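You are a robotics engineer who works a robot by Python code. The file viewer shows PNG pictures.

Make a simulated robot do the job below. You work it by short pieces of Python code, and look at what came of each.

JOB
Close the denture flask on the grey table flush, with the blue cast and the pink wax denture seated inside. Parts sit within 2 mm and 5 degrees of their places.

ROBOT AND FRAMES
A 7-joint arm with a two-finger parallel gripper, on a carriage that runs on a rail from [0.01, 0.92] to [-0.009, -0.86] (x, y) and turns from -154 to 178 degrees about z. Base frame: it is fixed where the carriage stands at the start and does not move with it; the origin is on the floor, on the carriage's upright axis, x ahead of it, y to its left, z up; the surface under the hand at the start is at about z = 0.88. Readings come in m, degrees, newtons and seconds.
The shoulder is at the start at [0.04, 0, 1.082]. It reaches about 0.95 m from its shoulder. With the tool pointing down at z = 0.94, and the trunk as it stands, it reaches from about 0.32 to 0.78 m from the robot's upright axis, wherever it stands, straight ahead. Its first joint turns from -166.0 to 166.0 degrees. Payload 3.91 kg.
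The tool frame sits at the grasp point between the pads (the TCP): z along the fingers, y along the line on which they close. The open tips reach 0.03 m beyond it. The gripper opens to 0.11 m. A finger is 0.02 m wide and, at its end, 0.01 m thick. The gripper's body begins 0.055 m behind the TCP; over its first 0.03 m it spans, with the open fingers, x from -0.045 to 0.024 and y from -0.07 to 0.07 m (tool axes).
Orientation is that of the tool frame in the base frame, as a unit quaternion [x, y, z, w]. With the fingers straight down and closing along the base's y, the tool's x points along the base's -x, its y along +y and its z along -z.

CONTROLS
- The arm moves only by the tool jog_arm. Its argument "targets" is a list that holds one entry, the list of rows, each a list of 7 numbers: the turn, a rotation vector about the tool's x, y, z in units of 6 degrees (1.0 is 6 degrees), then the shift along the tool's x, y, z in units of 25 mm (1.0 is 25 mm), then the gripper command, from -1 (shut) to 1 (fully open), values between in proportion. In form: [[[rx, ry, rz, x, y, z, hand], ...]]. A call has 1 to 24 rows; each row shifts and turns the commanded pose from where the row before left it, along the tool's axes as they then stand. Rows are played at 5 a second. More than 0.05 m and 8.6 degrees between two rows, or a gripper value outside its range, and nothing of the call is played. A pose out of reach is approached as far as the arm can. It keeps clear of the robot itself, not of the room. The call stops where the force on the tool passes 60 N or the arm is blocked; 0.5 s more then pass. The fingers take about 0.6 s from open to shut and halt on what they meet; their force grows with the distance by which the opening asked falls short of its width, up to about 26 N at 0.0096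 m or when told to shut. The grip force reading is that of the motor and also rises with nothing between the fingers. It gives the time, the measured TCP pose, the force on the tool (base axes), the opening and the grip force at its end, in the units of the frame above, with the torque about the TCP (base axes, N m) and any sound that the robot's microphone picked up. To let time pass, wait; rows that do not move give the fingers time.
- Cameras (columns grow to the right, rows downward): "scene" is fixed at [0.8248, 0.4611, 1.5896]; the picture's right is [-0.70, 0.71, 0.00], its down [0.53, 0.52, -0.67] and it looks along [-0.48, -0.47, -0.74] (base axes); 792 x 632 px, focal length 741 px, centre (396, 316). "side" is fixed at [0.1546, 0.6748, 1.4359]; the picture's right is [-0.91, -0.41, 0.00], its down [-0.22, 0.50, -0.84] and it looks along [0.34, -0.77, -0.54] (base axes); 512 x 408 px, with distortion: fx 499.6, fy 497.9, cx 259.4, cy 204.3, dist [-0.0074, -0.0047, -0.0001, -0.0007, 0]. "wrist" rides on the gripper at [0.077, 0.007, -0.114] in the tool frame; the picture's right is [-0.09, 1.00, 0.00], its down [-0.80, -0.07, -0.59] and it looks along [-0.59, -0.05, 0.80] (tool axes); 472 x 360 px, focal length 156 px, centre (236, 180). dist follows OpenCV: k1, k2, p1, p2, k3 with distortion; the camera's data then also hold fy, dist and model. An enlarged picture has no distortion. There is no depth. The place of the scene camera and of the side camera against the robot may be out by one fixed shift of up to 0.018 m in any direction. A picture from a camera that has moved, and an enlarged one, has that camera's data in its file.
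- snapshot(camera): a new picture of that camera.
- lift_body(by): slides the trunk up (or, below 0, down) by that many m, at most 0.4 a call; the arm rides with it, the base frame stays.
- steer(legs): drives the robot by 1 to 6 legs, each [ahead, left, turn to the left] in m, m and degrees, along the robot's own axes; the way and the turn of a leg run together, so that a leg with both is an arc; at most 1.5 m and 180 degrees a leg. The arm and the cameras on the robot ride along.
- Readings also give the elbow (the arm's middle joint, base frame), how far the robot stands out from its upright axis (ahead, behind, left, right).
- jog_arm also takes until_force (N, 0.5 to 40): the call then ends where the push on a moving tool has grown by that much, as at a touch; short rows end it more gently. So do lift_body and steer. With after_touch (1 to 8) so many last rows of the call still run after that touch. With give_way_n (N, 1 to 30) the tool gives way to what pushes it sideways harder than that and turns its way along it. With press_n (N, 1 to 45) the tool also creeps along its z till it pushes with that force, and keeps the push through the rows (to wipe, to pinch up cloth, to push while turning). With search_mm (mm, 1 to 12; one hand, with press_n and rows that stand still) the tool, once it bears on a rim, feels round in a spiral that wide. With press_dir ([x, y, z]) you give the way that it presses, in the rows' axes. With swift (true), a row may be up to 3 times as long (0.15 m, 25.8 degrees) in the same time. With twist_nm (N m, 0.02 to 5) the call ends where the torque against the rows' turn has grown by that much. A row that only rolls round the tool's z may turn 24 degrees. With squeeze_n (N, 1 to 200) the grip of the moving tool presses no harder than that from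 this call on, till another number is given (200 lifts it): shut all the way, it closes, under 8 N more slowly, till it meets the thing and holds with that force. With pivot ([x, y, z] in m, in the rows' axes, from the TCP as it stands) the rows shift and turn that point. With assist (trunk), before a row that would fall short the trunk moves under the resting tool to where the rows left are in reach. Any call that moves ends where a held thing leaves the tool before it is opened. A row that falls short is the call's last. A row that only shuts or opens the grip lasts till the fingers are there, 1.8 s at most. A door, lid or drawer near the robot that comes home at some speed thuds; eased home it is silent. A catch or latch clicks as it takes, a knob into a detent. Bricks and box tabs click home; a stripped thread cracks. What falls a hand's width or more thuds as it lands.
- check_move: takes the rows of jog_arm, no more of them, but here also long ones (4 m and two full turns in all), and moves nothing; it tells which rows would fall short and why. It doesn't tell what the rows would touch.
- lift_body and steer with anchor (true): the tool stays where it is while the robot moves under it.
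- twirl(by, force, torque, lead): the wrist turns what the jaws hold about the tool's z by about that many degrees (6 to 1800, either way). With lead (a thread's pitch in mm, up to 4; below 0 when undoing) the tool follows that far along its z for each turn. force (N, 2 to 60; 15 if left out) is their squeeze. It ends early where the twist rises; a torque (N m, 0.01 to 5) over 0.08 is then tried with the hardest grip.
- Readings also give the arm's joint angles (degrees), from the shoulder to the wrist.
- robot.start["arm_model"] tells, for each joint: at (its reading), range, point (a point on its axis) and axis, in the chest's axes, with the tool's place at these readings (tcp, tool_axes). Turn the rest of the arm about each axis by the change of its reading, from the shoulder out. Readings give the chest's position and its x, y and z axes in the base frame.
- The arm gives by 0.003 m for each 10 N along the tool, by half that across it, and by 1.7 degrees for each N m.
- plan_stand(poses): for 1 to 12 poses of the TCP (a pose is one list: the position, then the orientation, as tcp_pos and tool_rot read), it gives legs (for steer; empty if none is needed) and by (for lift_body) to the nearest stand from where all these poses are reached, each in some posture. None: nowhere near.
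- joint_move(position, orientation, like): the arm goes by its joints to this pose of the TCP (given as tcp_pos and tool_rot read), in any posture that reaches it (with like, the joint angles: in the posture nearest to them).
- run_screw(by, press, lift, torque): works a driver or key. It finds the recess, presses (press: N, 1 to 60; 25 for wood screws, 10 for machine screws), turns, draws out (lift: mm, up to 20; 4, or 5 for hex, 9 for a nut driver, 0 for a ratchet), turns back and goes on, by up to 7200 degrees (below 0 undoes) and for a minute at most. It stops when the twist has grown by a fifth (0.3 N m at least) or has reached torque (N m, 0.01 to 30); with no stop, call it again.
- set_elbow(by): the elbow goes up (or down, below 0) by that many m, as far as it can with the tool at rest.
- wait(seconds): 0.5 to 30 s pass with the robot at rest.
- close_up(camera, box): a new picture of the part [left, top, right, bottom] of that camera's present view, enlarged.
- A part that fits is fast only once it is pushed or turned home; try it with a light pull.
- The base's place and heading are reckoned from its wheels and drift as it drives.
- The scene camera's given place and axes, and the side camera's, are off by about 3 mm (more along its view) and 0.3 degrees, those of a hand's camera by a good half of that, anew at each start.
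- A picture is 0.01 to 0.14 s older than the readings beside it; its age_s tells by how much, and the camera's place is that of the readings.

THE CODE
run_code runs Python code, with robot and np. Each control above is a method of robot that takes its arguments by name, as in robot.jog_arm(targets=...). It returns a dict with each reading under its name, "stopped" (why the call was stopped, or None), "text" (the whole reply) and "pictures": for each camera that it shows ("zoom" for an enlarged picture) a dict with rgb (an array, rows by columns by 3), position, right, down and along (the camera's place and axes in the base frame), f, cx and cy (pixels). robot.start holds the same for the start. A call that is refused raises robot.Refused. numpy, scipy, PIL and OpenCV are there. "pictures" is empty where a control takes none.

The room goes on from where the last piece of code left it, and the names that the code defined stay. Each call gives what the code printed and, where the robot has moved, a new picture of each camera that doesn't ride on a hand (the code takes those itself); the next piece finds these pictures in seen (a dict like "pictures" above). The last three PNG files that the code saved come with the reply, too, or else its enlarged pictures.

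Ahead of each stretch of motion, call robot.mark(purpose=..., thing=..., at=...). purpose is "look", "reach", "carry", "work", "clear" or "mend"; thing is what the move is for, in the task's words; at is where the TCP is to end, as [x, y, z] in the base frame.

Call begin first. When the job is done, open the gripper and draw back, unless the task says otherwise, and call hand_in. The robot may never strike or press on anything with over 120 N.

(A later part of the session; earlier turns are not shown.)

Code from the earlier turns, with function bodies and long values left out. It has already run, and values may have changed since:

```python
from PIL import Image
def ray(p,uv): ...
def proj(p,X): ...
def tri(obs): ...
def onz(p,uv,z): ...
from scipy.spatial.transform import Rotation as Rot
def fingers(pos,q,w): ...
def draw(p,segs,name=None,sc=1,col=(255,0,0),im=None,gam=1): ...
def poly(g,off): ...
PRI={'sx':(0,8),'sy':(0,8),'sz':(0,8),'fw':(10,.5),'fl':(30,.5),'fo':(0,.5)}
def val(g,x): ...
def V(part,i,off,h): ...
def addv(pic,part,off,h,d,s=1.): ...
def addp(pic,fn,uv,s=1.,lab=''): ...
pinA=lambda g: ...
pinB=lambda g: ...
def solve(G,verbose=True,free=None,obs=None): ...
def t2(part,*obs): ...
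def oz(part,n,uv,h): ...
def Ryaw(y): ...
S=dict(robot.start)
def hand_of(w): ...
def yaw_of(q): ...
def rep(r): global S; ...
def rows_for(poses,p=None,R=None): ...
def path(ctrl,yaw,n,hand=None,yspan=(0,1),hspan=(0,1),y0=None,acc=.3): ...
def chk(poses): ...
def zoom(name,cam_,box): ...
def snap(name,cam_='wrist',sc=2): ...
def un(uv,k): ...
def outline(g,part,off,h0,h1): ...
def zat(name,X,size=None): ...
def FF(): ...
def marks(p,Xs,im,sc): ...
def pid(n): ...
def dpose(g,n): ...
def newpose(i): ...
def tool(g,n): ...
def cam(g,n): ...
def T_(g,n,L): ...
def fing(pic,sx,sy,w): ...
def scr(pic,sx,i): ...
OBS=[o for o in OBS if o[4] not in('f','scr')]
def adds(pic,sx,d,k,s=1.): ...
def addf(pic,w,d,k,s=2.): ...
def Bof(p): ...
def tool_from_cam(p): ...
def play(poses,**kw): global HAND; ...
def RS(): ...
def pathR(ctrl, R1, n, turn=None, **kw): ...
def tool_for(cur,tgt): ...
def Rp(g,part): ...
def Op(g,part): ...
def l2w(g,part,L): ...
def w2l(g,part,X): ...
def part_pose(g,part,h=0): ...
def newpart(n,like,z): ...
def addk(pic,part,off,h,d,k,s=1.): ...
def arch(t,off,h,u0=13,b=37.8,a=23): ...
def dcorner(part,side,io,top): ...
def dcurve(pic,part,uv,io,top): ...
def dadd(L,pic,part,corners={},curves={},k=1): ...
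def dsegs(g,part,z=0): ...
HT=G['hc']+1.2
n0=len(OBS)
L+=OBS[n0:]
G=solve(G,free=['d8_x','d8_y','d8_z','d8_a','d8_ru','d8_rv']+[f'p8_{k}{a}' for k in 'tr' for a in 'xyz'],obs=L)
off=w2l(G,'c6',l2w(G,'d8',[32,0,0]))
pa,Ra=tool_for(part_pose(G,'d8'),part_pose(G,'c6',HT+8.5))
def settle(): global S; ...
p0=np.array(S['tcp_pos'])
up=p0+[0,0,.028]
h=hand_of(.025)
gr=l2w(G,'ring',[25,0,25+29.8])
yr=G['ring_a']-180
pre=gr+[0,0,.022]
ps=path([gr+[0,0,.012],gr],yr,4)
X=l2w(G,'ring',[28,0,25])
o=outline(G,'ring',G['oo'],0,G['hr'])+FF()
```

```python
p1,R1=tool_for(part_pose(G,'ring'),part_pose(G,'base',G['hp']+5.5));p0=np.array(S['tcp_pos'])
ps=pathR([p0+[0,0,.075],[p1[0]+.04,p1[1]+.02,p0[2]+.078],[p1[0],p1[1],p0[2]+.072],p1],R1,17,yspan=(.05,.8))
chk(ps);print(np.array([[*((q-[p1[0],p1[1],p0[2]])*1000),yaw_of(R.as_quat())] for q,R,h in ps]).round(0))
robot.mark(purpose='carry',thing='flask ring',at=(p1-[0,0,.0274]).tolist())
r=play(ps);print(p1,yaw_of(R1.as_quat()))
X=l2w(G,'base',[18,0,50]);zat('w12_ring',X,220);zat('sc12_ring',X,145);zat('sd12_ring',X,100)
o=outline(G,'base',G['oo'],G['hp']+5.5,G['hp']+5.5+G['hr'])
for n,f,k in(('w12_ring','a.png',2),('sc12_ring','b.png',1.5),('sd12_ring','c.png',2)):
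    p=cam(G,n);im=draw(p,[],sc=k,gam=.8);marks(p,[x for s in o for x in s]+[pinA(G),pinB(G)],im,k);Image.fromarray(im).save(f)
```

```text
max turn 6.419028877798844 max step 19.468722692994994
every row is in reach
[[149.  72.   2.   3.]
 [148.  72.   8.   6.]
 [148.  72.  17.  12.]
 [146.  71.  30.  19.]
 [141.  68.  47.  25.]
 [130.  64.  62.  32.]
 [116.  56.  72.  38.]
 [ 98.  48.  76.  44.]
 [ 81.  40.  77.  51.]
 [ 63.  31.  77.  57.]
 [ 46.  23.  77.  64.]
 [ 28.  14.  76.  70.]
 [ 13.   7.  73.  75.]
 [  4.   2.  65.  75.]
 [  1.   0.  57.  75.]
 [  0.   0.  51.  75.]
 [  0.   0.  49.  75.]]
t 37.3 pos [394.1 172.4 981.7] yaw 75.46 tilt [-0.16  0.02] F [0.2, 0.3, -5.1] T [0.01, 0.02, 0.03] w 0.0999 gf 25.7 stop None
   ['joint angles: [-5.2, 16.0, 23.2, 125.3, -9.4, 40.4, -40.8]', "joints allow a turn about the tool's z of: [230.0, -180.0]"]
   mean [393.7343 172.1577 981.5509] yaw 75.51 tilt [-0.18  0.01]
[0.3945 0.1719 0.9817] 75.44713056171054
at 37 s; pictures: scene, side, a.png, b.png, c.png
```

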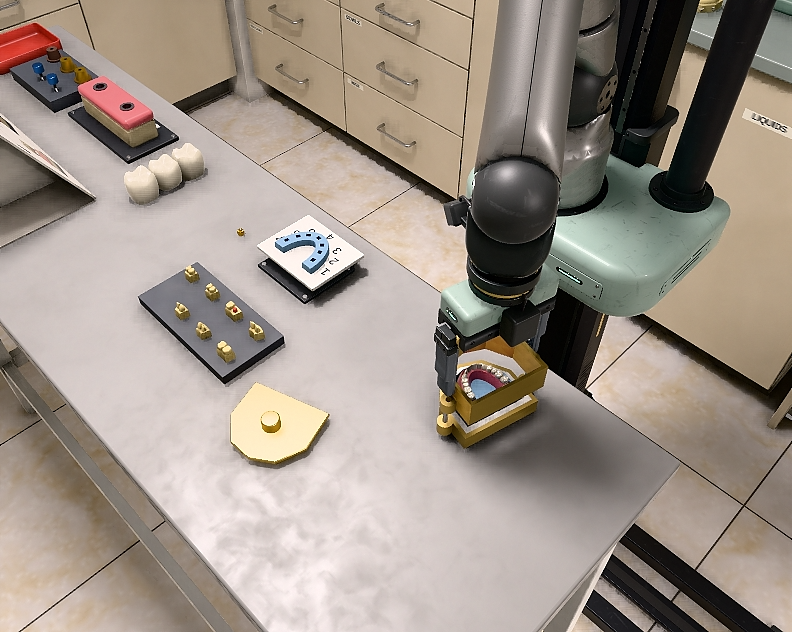

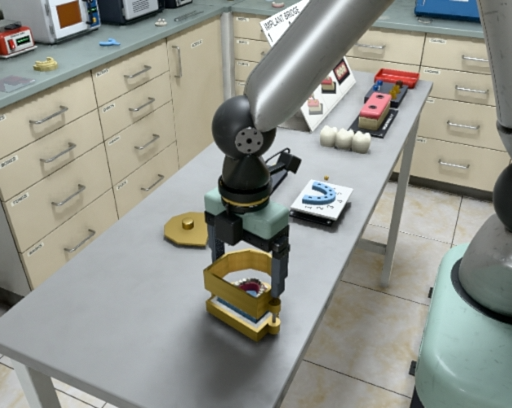

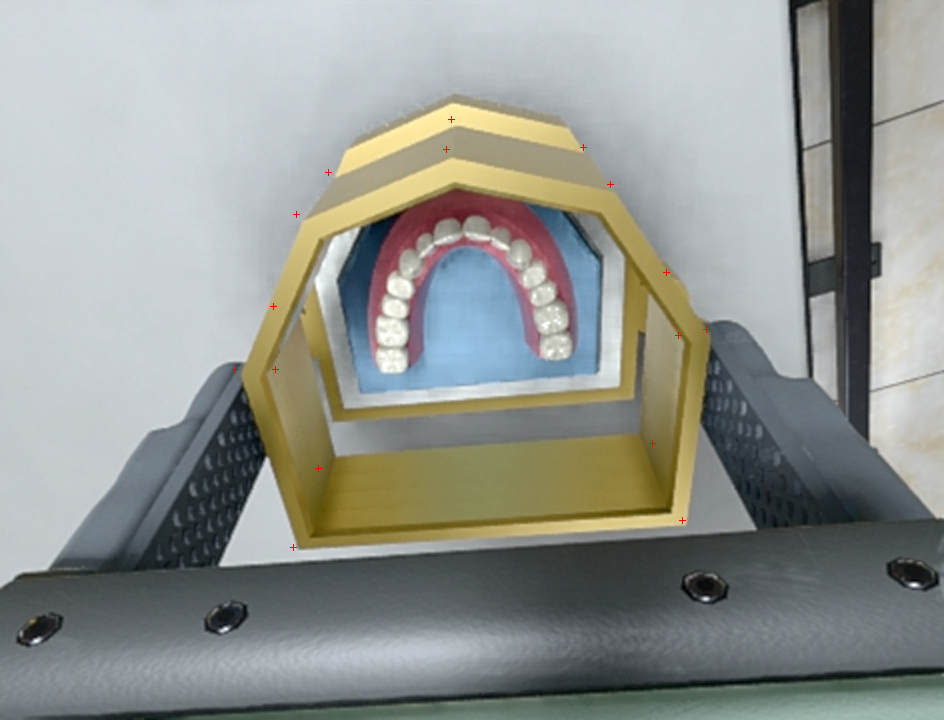

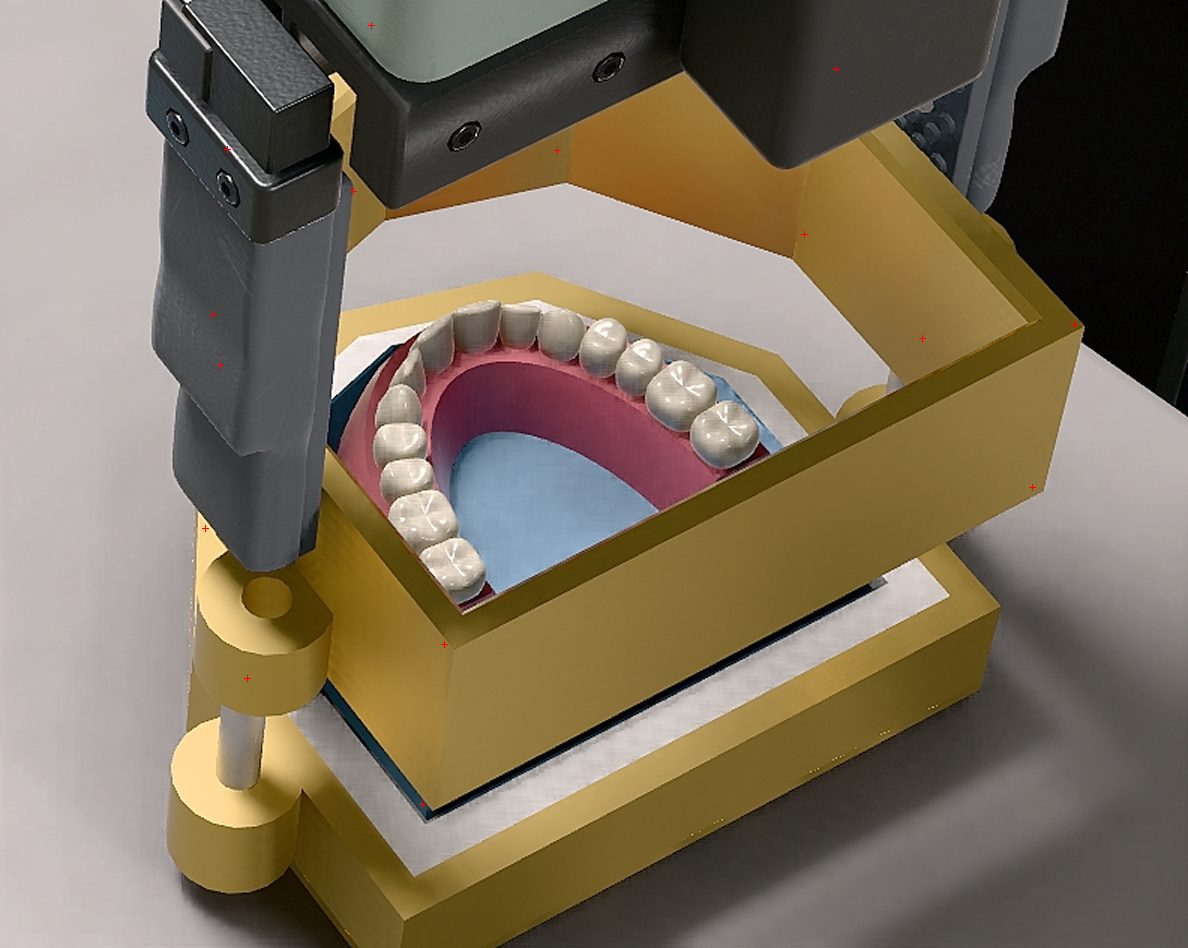

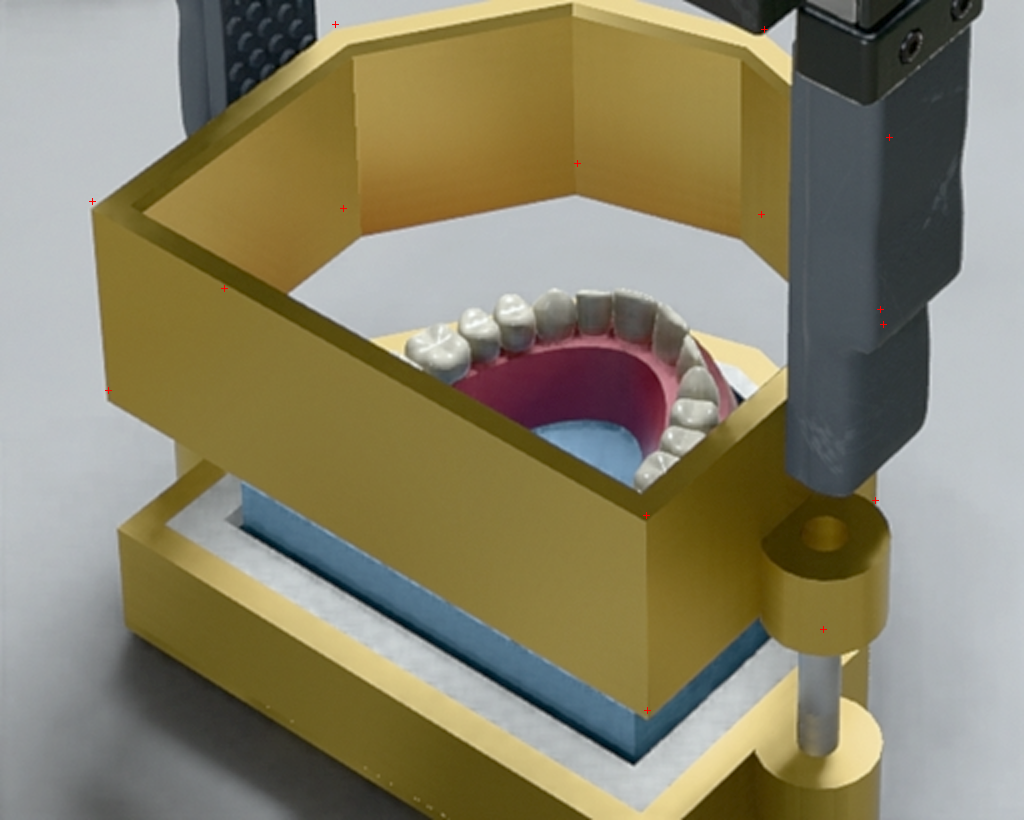

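```python
newpart('r12','base',G['hp']+5.5);newpose(12);n0=len(OBS)
addk('sc12_ring','r12','oo','hr',{0:(453,649),6:(1084,328)},1.5);addk('sc12_ring','r12','oo',0,{0:(433,811),6:(1042,491)},1.5)
addk('sc12_ring','r12','oi',0,{4:(566,183),5:(792,259),3:(387,218)},1.5,1.5)
addk('sd12_ring','r12','oo','hr',{0:(92,208),6:(646,522)},2);addk('sd12_ring','r12','oo',0,{0:(108,399),6:(648,720)},2)
addk('sd12_ring','r12','oi',0,{2:(361,237),3:(575,194),4:(741,239)},2,1.5)
addp('sc12_ring',lambda g:l2w(g,'r12',[18,56.15,14]),un((267,597),1.5),1,'holeA');addp('sd12_ring',lambda g:l2w(g,'r12',[18,-56.15,14]),un((823,533),2),1,'holeB')
addk('w12_ring','r12','oo','hr',{0:(299,549),1:(242,374),2:(303,222),3:(452,157),4:(615,193),5:(711,335),6:(687,522)},2)
addk('w12_ring','r12','oo',0,{2:(334,179),3:(456,126),4:(589,155)},2)
addk('w12_ring','base','oo','hb',{0:(333,422),6:(634,399),3:(453,103),2:(346,150),4:(571,128)},2)
addk('sc12_ring','base','oo','hb',{0:(403,921),6:(1000,606)},1.5);addk('sd12_ring','base','oo','hb',{0:(117,531)},2)
G=solve(G,free=['r12_'+k for k in('x','y','z','a','ru','rv')]+[f'p12_{k}{a}' for k in 'tr' for a in 'xyz'],obs=OBS[n0:])
for s in(1,-1):print(w2l(G,'base',l2w(G,'r12',[18,s*56.2,0])))
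print(G['r12_a']-G['base_a'])
```

```text
rms 8.838259864148327
r12_x=399.78±0.10; r12_y=196.58±0.10; r12_z=49.03±0.14; r12_a=-104.37±0.09; r12_ru=-0.11±0.12; r12_rv=-0.00±0.16; p12_tx=0.28±0.18; p12_ty=-0.25±0.18; p12_tz=0.06±0.33; p12_rx=0.00±0.13; p12_ry=0.01±0.13; p12_rz=0.02±0.11
sd12_ring r122,oi,0 [ 70.5437 -14.711 ]
sd12_ring r123,oi,0 [54.4933 14.6329]
sd12_ring r124,oi,0 [35.504  32.8321]
[16.5892 55.4274 48.9192]
[ 16.8127 -56.9722  49.134 ]
0.11394330807284803
at 37 s; pictures: none, as the robot has not moved
```

```python
OBS=[o for o in OBS if not(o[0]=='sd12_ring' and ',oi,' in o[4])]
addk('sd12_ring','r12','oi',0,{1:(361,237),2:(575,194),3:(741,239)},2,1.5)
G=solve(G,free=['r12_'+k for k in('x','y','z','a','ru','rv')]+[f'p12_{k}{a}' for k in 'tr' for a in 'xyz'],obs=OBS[n0:])
for s in(1,-1):
    o=w2l(G,'base',l2w(G,'r12',[18,s*56.2,0]));print(o);assert np.hypot(o[0]-18,o[1]-s*56.2)<2.5
G['r12_ru']=0;G['r12_rv']=0
pa,Ra=tool_for(part_pose(G,'r12'),part_pose(G,'base',G['hp']+2.5));print(pa)
D=G['hp']+2.5-G['hb']
ps=[(pa-[0,0,d/1000],Ra,-1.) for d in (0,3,6,10,14,18,21,D-1.5,D,D+1,D+2,D+3,D+4)]
robot.mark(purpose='carry',thing='flask ring',at=(pa-[0,0,D/1000]).tolist())
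r=play(ps,until_force=9)
X=l2w(G,'base',[18,0,32]);zat('w13_ring',X,220);zat('sc13_ring',X,145);zat('sd13_ring',X,100)
o=outline(G,'base',G['oo'],G['hb'],G['hb']+G['hr'])
for n,f,k in(('w13_ring','a.png',2),('sc13_ring','b.png',1.5),('sd13_ring','c.png',2)):
    p=cam(G,n);im=draw(p,[],sc=k,gam=.8);marks(p,[x for s in o for x in s]+[pinA(G),pinB(G)],im,k);Image.fromarray(im).save(f)
```

```text
rms 0.6542538912039172
r12_x=399.62±0.09; r12_y=196.50±0.10; r12_z=48.84±0.13; r12_a=-104.50±0.08; r12_ru=-0.21±0.11; r12_rv=0.06±0.14; p12_tx=0.11±0.17; p12_ty=-0.35±0.18; p12_tz=-0.08±0.33; p12_rx=0.04±0.13; p12_ry=-0.01±0.13; p12_rz=-0.04±0.11
[16.8258 55.2522 48.6124]
[ 16.7991 -57.1471  49.0319]
[0.3944 0.1708 0.9788]
t 40.4 pos [393.6 170.1 954.3] yaw 75.62 tilt [0.09 0.07] F [-1.0, -0.3, -2.6] T [0.08, 0.01, 0.05] w 0.0999 gf 25.9 stop stopped in row 13: the force on the tool changed by as much as was asked; the commanded pose now lies on the row's line, as far along as the tool got
   ['joint angles: [-6.5, 19.2, 21.8, 126.6, -12.0, 36.0, -38.7]', "joints allow a turn about the tool's z of: [280.0, -180.0]", "stopped in row 13: the force on the tool changed by as much as was asked; the commanded pose now lies on the row's line, as far along as the tool got"]
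   mean [393.6227 170.7501 954.7103] yaw 75.56 tilt [0.07 0.04]
at 40 s; pictures: scene, side, a.png, b.png, c.png
```

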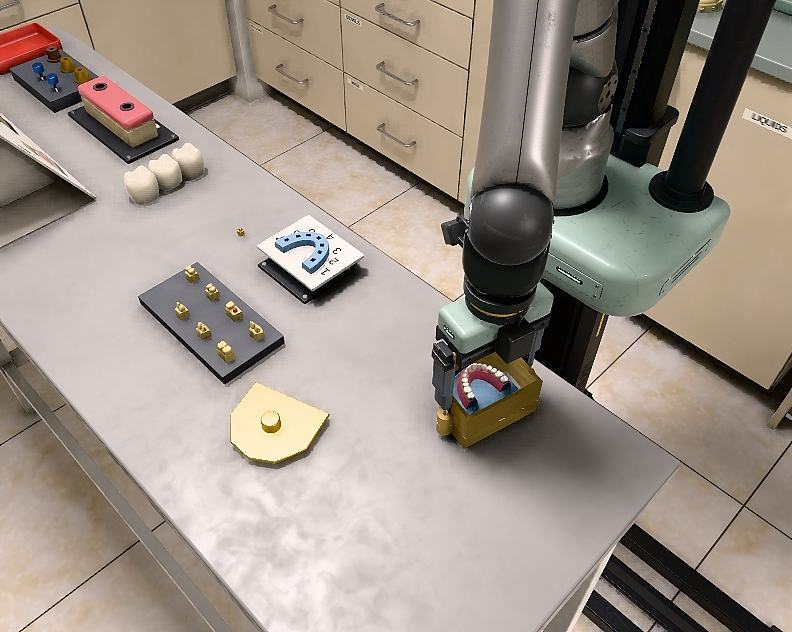

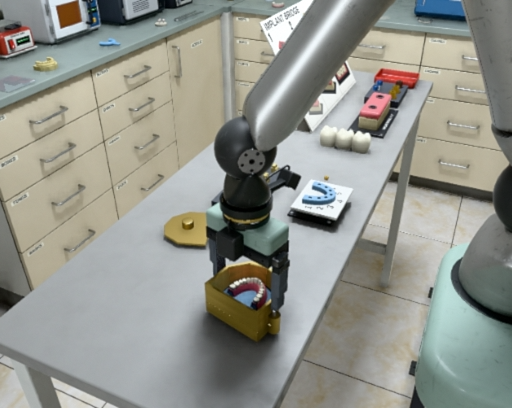

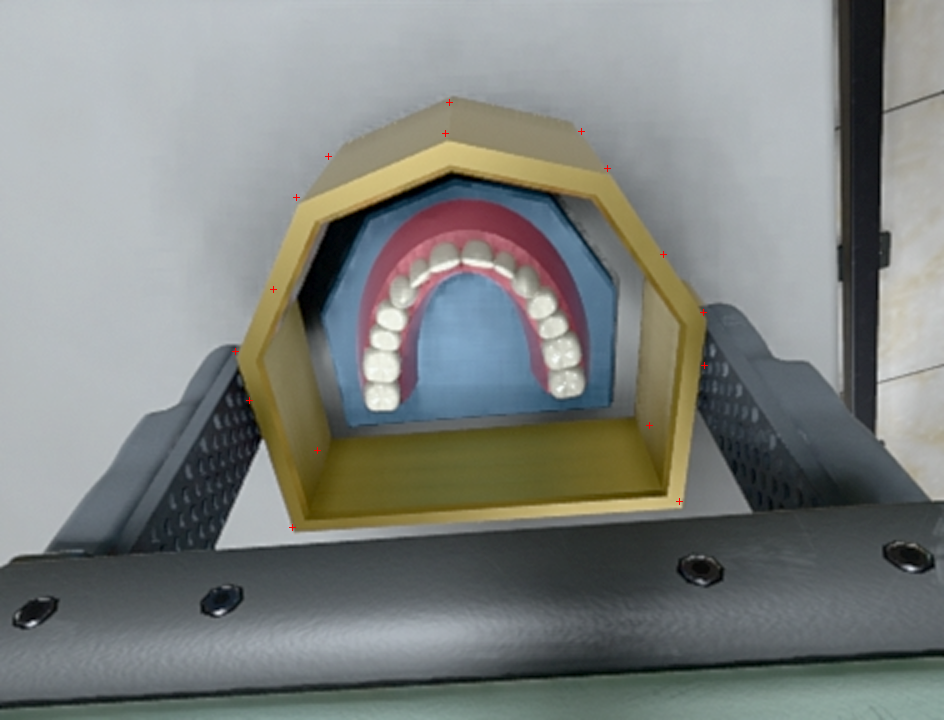

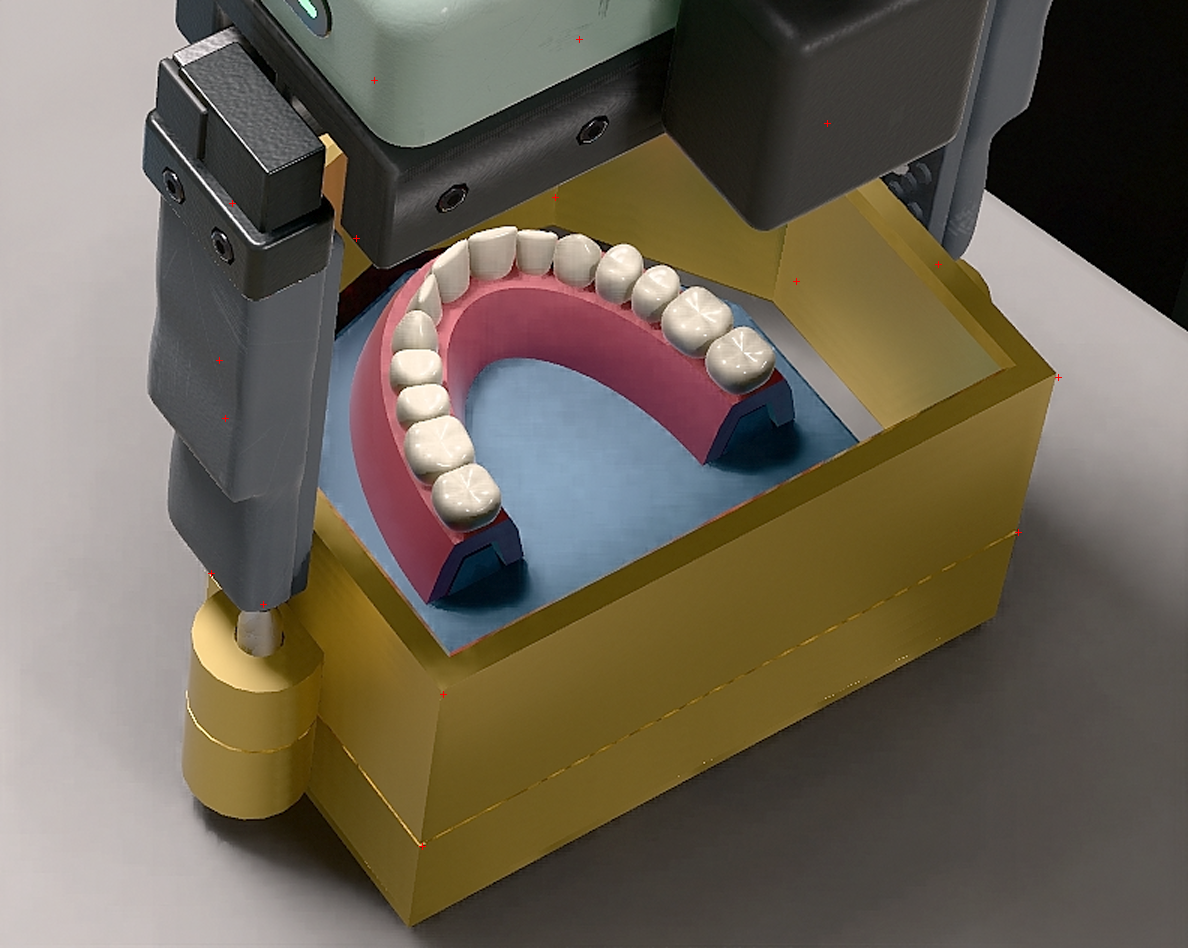

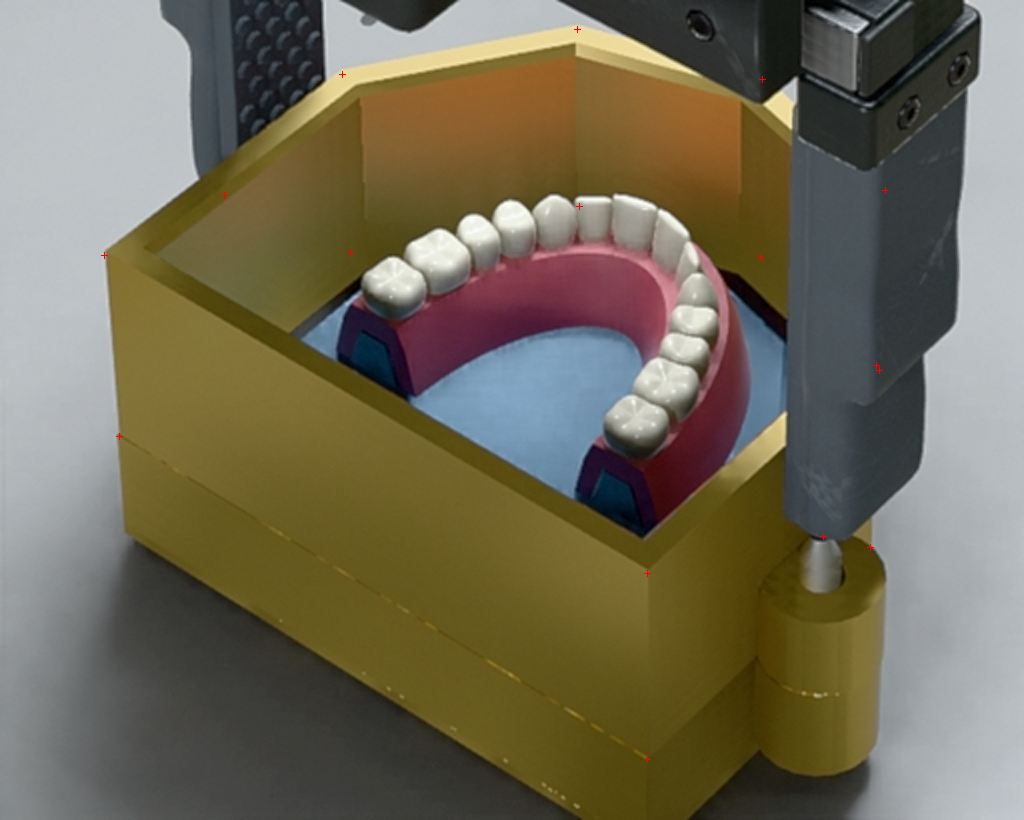

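```python
print('knob',t2('lid',('sc_lid',(343,290)),('sd_lid',(242,148))),oz('lid','sc_lid',(284,298),22),oz('lid','sc_lid',(403,285),22))
p0=np.array(S['tcp_pos']);up=p0+[0,0,.022]
robot.mark(purpose='clear',thing='flask ring',at=up.tolist())
HAND=1.0
r=play([(p0,RS(),1.0)]+pathR([up],RS(),3,hand=1.0))
gk=l2w(G,'lid',[30,0,G['hl']+2+29.8]);yk=75.5;pre=gk+[0,0,.022]
ps=path([up+[.01,-.01,.02],pre+[-.005,.005,.05],pre],yk,11,hand_of(.04),hspan=(.25,.85))
chk(ps)
robot.mark(purpose='reach',thing='flask lid',at=gk.tolist())
r=play(ps);print(pre,yk)
X=l2w(G,'lid',[28,0,15]);zat('w14_lid',X,200);zat('sc14_lid',X);zat('sd14_lid',X)
def circ(g,part,c,rad,h):
    X=l2w(g,part,[[c[0]+rad*np.cos(a),c[1]+rad*np.sin(a),h] for a in np.linspace(0,2*np.pi,40)]);return list(zip(X[:-1],X[1:]))
o=outline(G,'lid',G['ol'],None,G['hl'])+FF()+circ(G,'lid',(30,0),10,G['hl'])
draw(cam(G,'w14_lid'),o,'a.png',2);draw(cam(G,'sc14_lid'),o,'b.png',1.5);draw(cam(G,'sd14_lid'),o,'c.png',2)
```

```text
knob (array([29.94, -0.08, 23.68]), 0.0) [35.46 -9.62 22.  ] [23.13  8.39 22.  ]
t 41.5 pos [395.9 169.7 976.8] yaw 75.62 tilt [-0.26  0.52] F [-0.5, -0.3, 0.4] T [-0.03, -0.03, 0.01] w 0.1101 gf 0.1 stop None
   ['joint angles: [-4.8, 16.6, 23.1, 125.6, -9.4, 39.4, -41.2]', "joints allow a turn about the tool's z of: [280.0, -180.0]"]
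   mean [395.3877 170.139  977.0293] yaw 75.57 tilt [-0.25  0.48]
max turn 0.5430595130634197 max step 34.30103762256614
every row is in reach
t 44.2 pos [583.6  25.2 943.7] yaw 75.71 tilt [-0.11 -0.23] F [-0.5, 0.8, -0.7] T [0.06, 0.0, -0.02] w 0.0404 gf 0.0 stop None
   ['joint angles: [9.1, 37.1, 16.2, 96.8, -13.2, 48.1, -62.8]', "joints allow a turn about the tool's z of: [290.0, -140.0]"]
   mean [583.2763  25.031  943.655 ] yaw 75.69 tilt [-0.13 -0.24]
[0.5853 0.0254 0.9428] 75.5
at 44 s; pictures: scene, side, a.png, b.png, c.png
```

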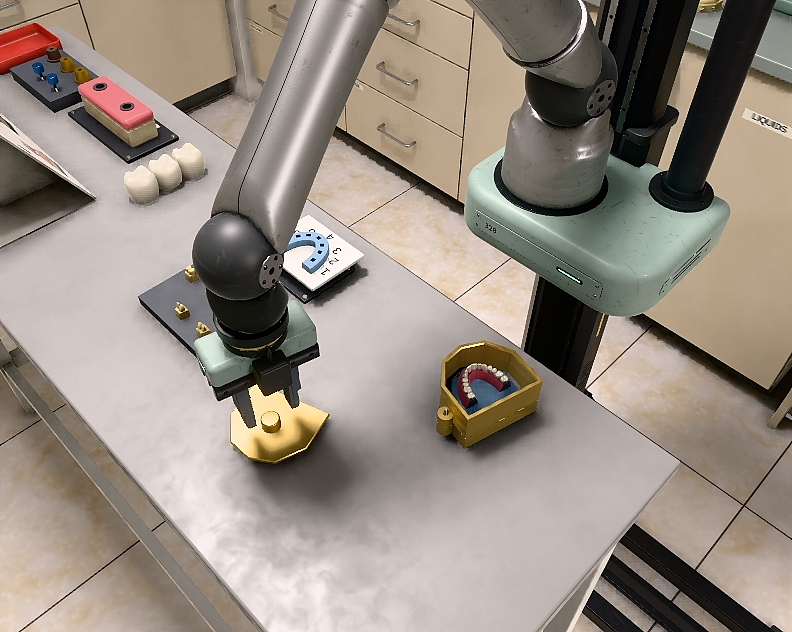

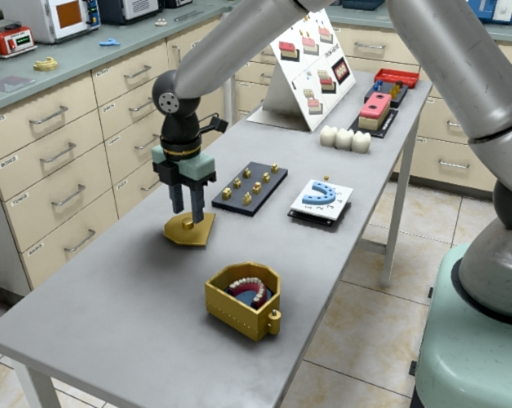

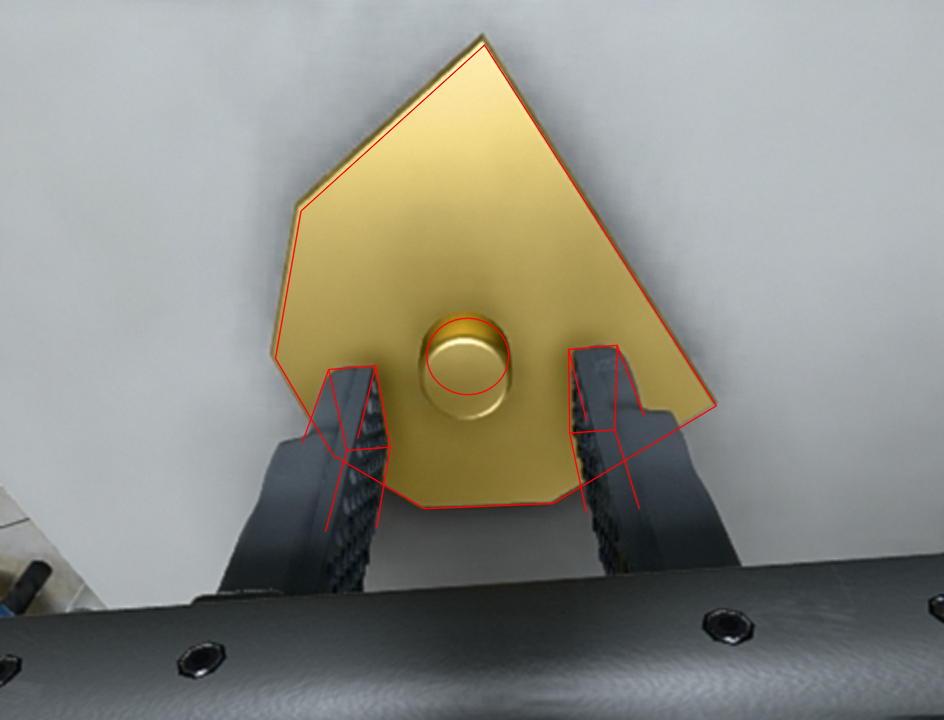

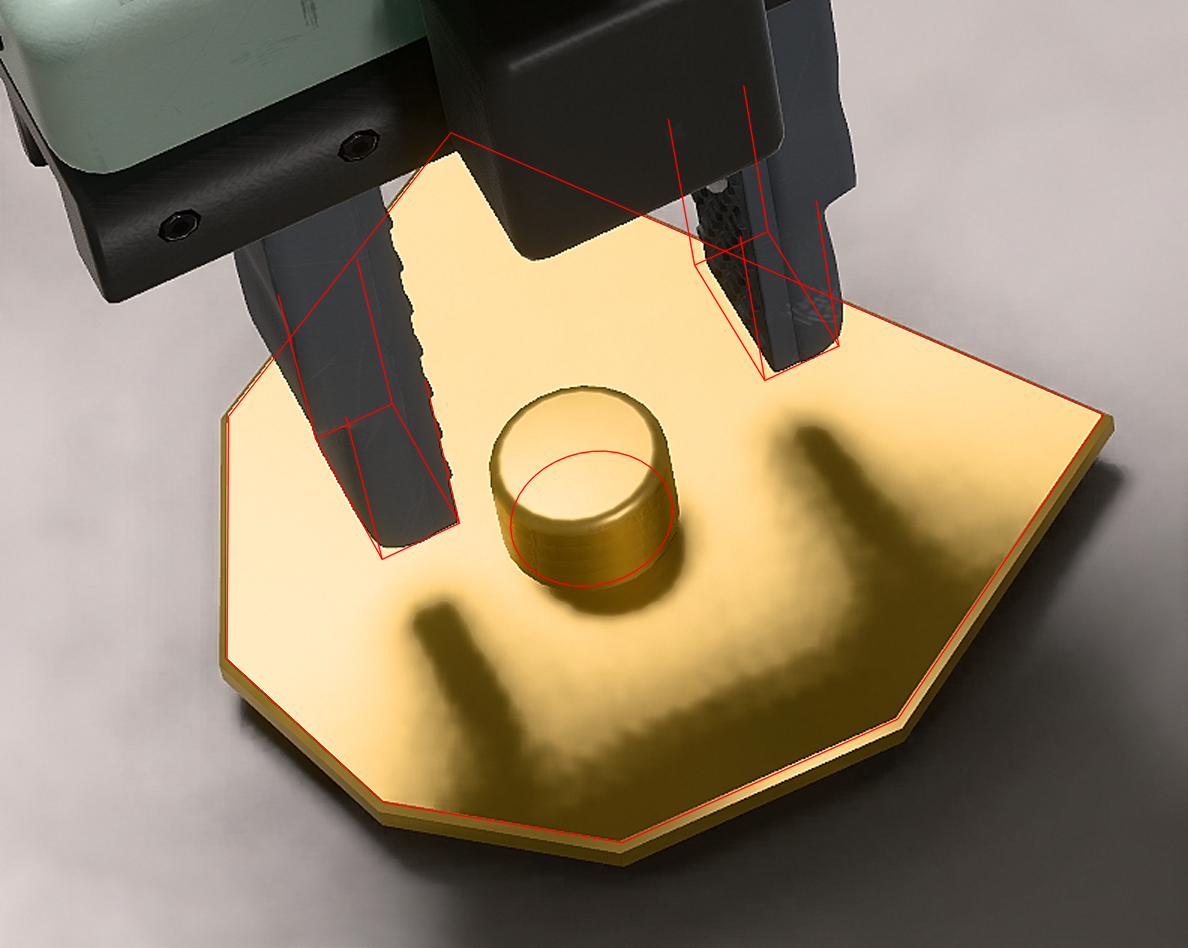

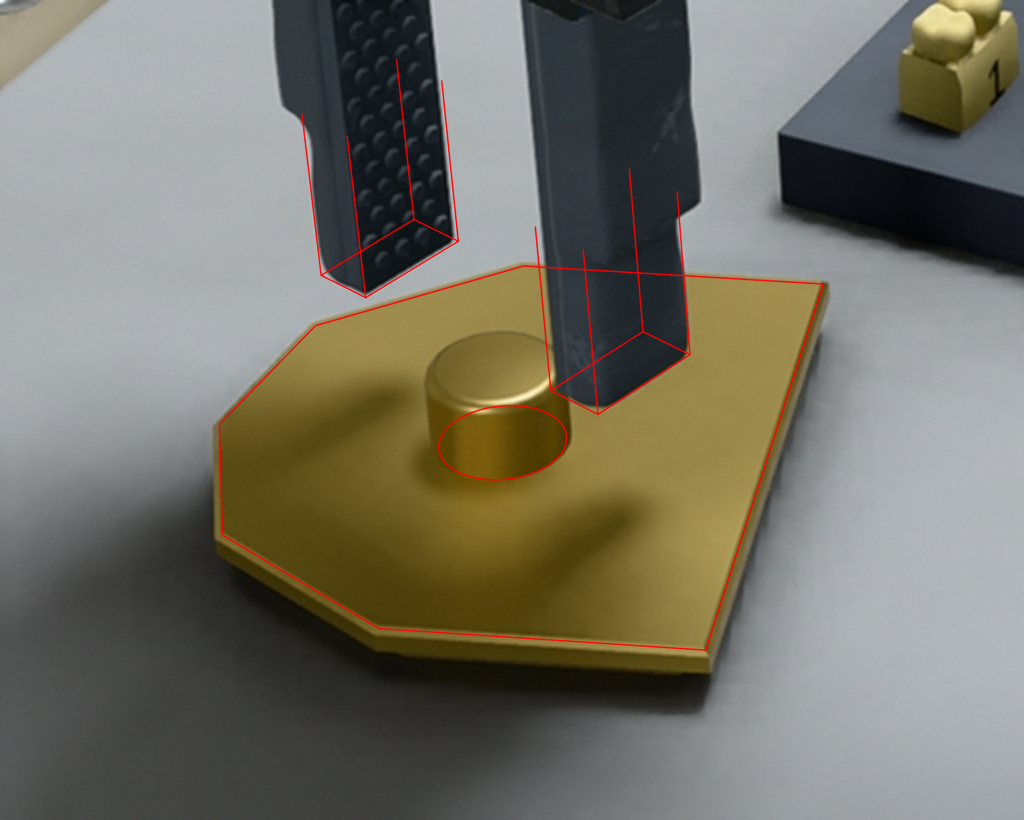

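```python
print('plate edge',t2('lid',('sc14_lid',un((1112,432),1.5)),('sd14_lid',un((710,673),2))),t2('lid',('sc14_lid',un((1113,417),1.5)),('sd14_lid',un((710,658),2))),t2('lid',('sc14_lid',un((903,743),1.5)),('sd14_lid',un((378,652),2))))
X=l2w(G,'base',[22,0,35]);zat('sc14_ring',X,140);zat('sd14_ring',X,104)
robot.mark(purpose='reach',thing='flask lid',at=gk.tolist())
ps=path([gk+[.0003,0,0]],yk,4,hand_of(.033));ps.append((ps[-1][0],ps[-1][1],-1.))
r=play(ps);print(gk)
X=l2w(G,'lid',[28,0,15]);zat('w15_lid',X,200);zat('sc15_lid',X);zat('sd15_lid',X)
o=outline(G,'lid',G['ol'],None,G['hl'])+FF()
draw(cam(G,'sc15_lid'),o,'a.png',1.5)
o=dsegs(G,'base',G['c6_z']+HT)+outline(G,'base',G['oo'],None,G['hb']+G['hr'])
draw(cam(G,'sc14_ring'),o,'b.png',1.5);draw(cam(G,'sd14_ring'),o,'c.png',2)
```

```text
plate edge (array([-12.65,  49.69,   5.7 ]), 0.08) (array([-12.91,  49.91,   8.77]), 0.04) (array([38.19, 49.64,  5.45]), 0.11)
t 45.8 pos [585.3  25.2 921. ] yaw 75.30 tilt [0.2 0.3] F [-0.7, 0.0, 0.5] T [-0.03, -0.12, 0.0] w 0.0212 gf 25.9 stop None
   ['joint angles: [8.8, 39.5, 15.6, 96.9, -13.7, 45.2, -62.1]', "joints allow a turn about the tool's z of: [290.0, -140.0]"]
   mean [585.5512  25.0753 920.4836] yaw 75.23 tilt [0.17 0.23]
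[0.5853 0.0254 0.9208]
at 46 s; pictures: scene, side, a.png, b.png, c.png
```

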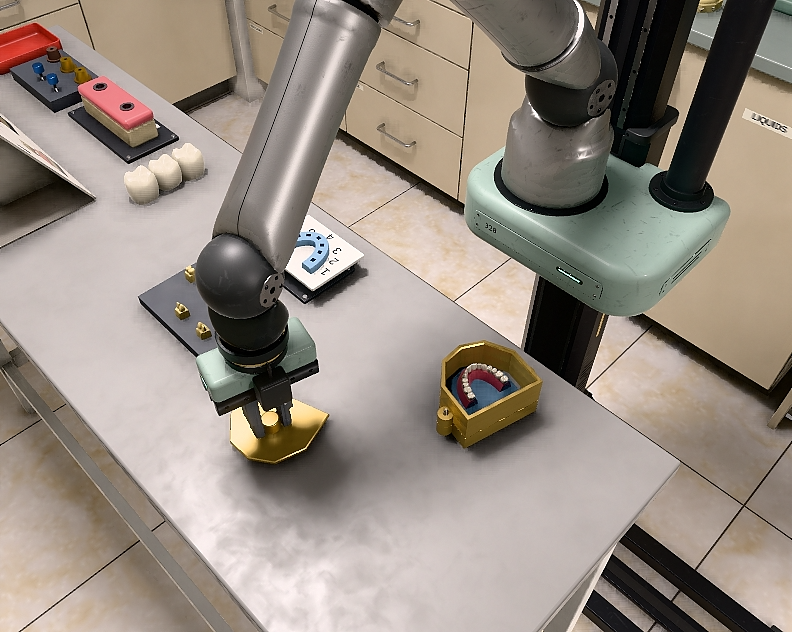

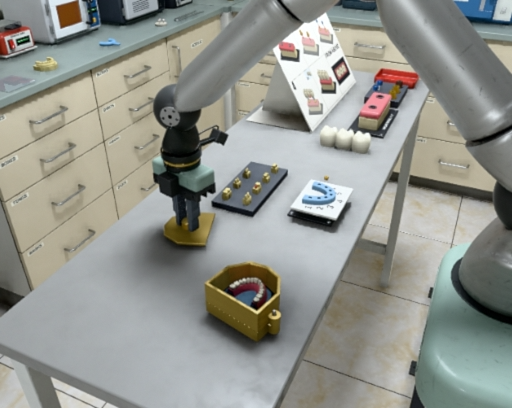

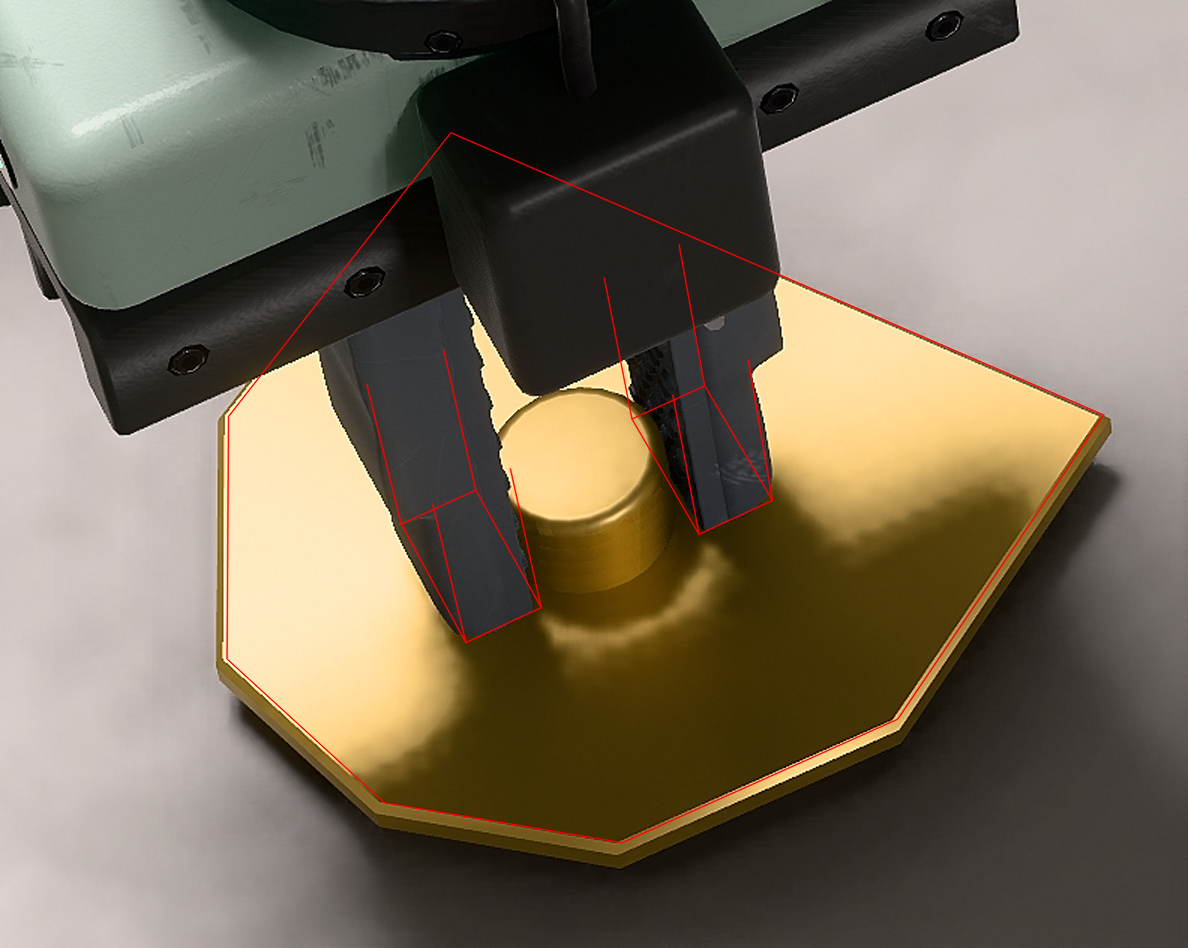

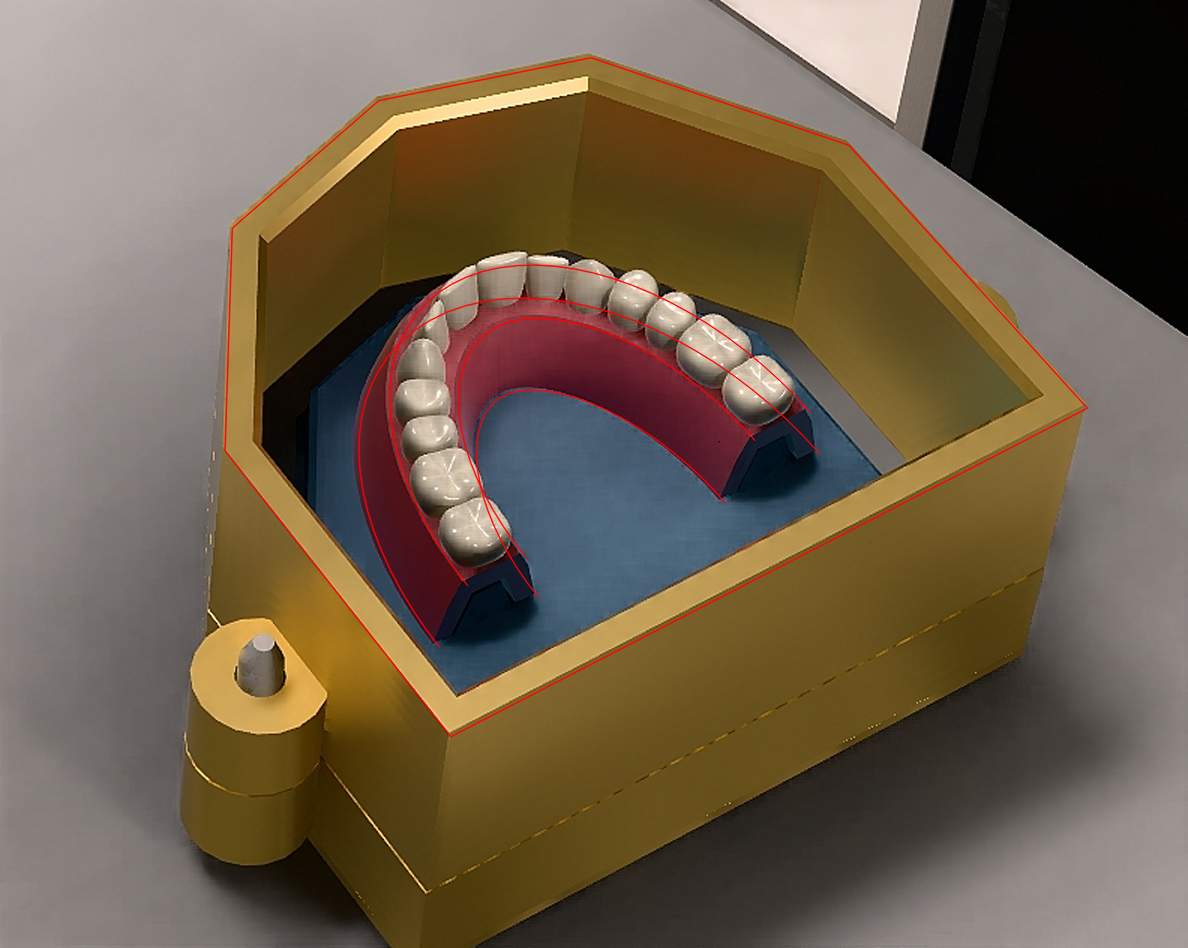

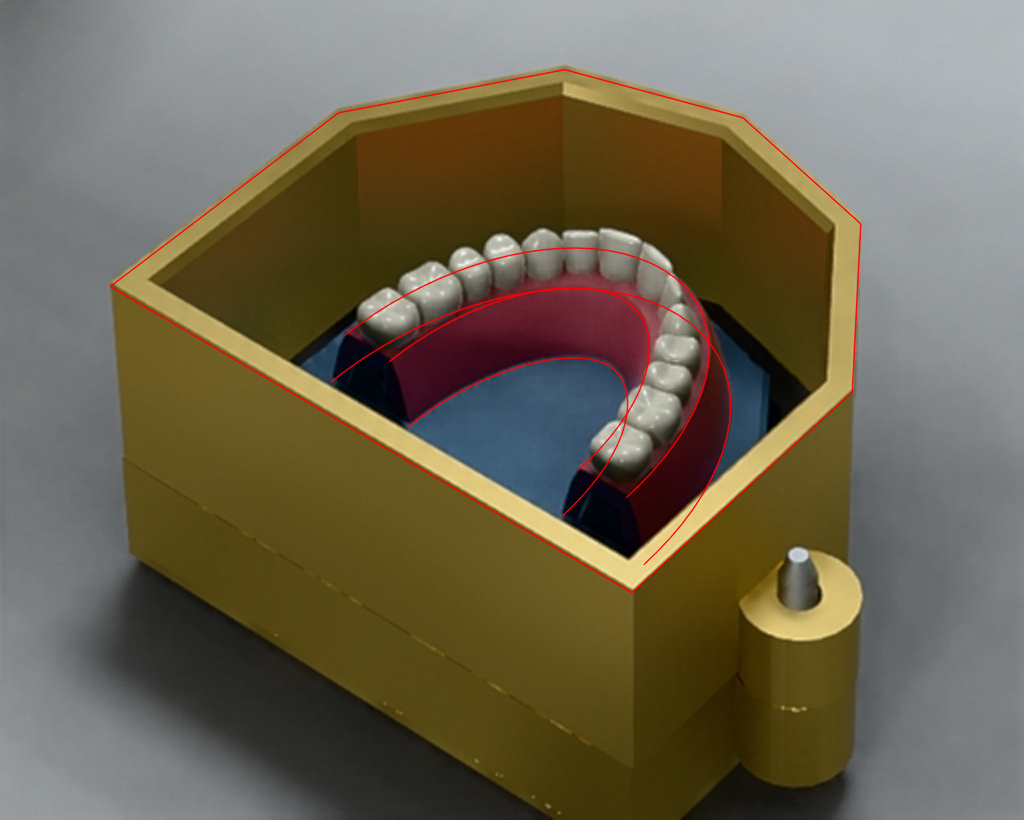

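```python
newpart('r14','base',G['hb']);n0=len(OBS)
addk('sc14_ring','r14','oo','hr',{0:(449,735),1:(224,447),2:(231,223),3:(377,96),4:(589,53),5:(847,140),6:(1085,405)},1.5)
addk('sd14_ring','r14','oo','hr',{0:(112,283),1:(338,109),2:(566,65),3:(743,115),4:(862,221),5:(854,388),6:(634,591)},2)
G=solve(G,free=['r14_'+k for k in('x','y','z','a')],obs=OBS[n0:]);print(w2l(G,'base',l2w(G,'r14',[25,0,0])))
p1,R1=tool_for(part_pose(G,'lid'),part_pose(G,'r14',G['hr']+5));p0=np.array(S['tcp_pos'])
ps=pathR([p0+[0,0,.075],[p1[0]+.04,p1[1]-.03,p0[2]+.088],[p1[0],p1[1],p0[2]+.083],p1],R1,20,yspan=(.02,.92),acc=.27)
chk(ps);print(np.array([[*((q-[p1[0],p1[1],p0[2]])*1000),yaw_of(R.as_quat())] for q,R,h in ps]).round(0)[1::2])
robot.mark(purpose='carry',thing='flask lid',at=(p1-[0,0,.0106]).tolist())
r=play(ps);print(p1,yaw_of(R1.as_quat()))
X=l2w(G,'base',[24,0,55]);zat('w16_lid',X,230);zat('sc16_lid',X,140);zat('sd16_lid',X,100)
o=outline(G,'r14',G['oo'],G['hr']+5+5.6,G['hr']+5+8.7)+outline(G,'r14',G['oo'],None,G['hr'])
for n,f,k in(('w16_lid','a.png',2),('sc16_lid','b.png',1.5),('sd16_lid','c.png',2)):
    p=cam(G,n);im=draw(p,[],sc=k,gam=.8);marks(p,[x for s in o for x in s],im,k);Image.fromarray(im).save(f)
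```

```text
rms 0.6642364364718663
r14_x=400.12±0.10; r14_y=194.78±0.09; r14_z=22.05±0.14; r14_a=-104.45±0.08
[25.3576 -0.0217 22.0462]
max turn 7.738050350314902 max step 20.43099740546232
every row is in reach
[[ 193. -140.    8.   71.]
 [ 190. -138.   30.   56.]
 [ 172. -126.   60.   40.]
 [ 143. -104.   77.   25.]
 [ 110.  -80.   82.    9.]
 [  77.  -56.   85.   -6.]
 [  44.  -32.   86.  -22.]
 [  14.  -10.   84.  -37.]
 [   1.   -1.   70.  -47.]
 [   0.    0.   63.  -47.]]
t 50.1 pos [392.9 168.3 982. ] yaw -47.29 tilt [ 0.34 -0.65] F [-0.7, 0.3, -3.1] T [-0.01, 0.0, 0.02] w 0.021 gf 26.2 stop None
   ['joint angles: [-28.8, 14.4, -3.5, 125.9, 0.3, 39.7, 72.6]', "joints allow a turn about the tool's z of: [160.0, -300.0]"]
   mean [392.7341 167.1157 982.2168] yaw -47.36 tilt [ 0.28 -0.62]
[0.3922 0.1657 0.983 ] -47.34559606369118
at 50 s; pictures: scene, side, a.png, b.png, c.png
```

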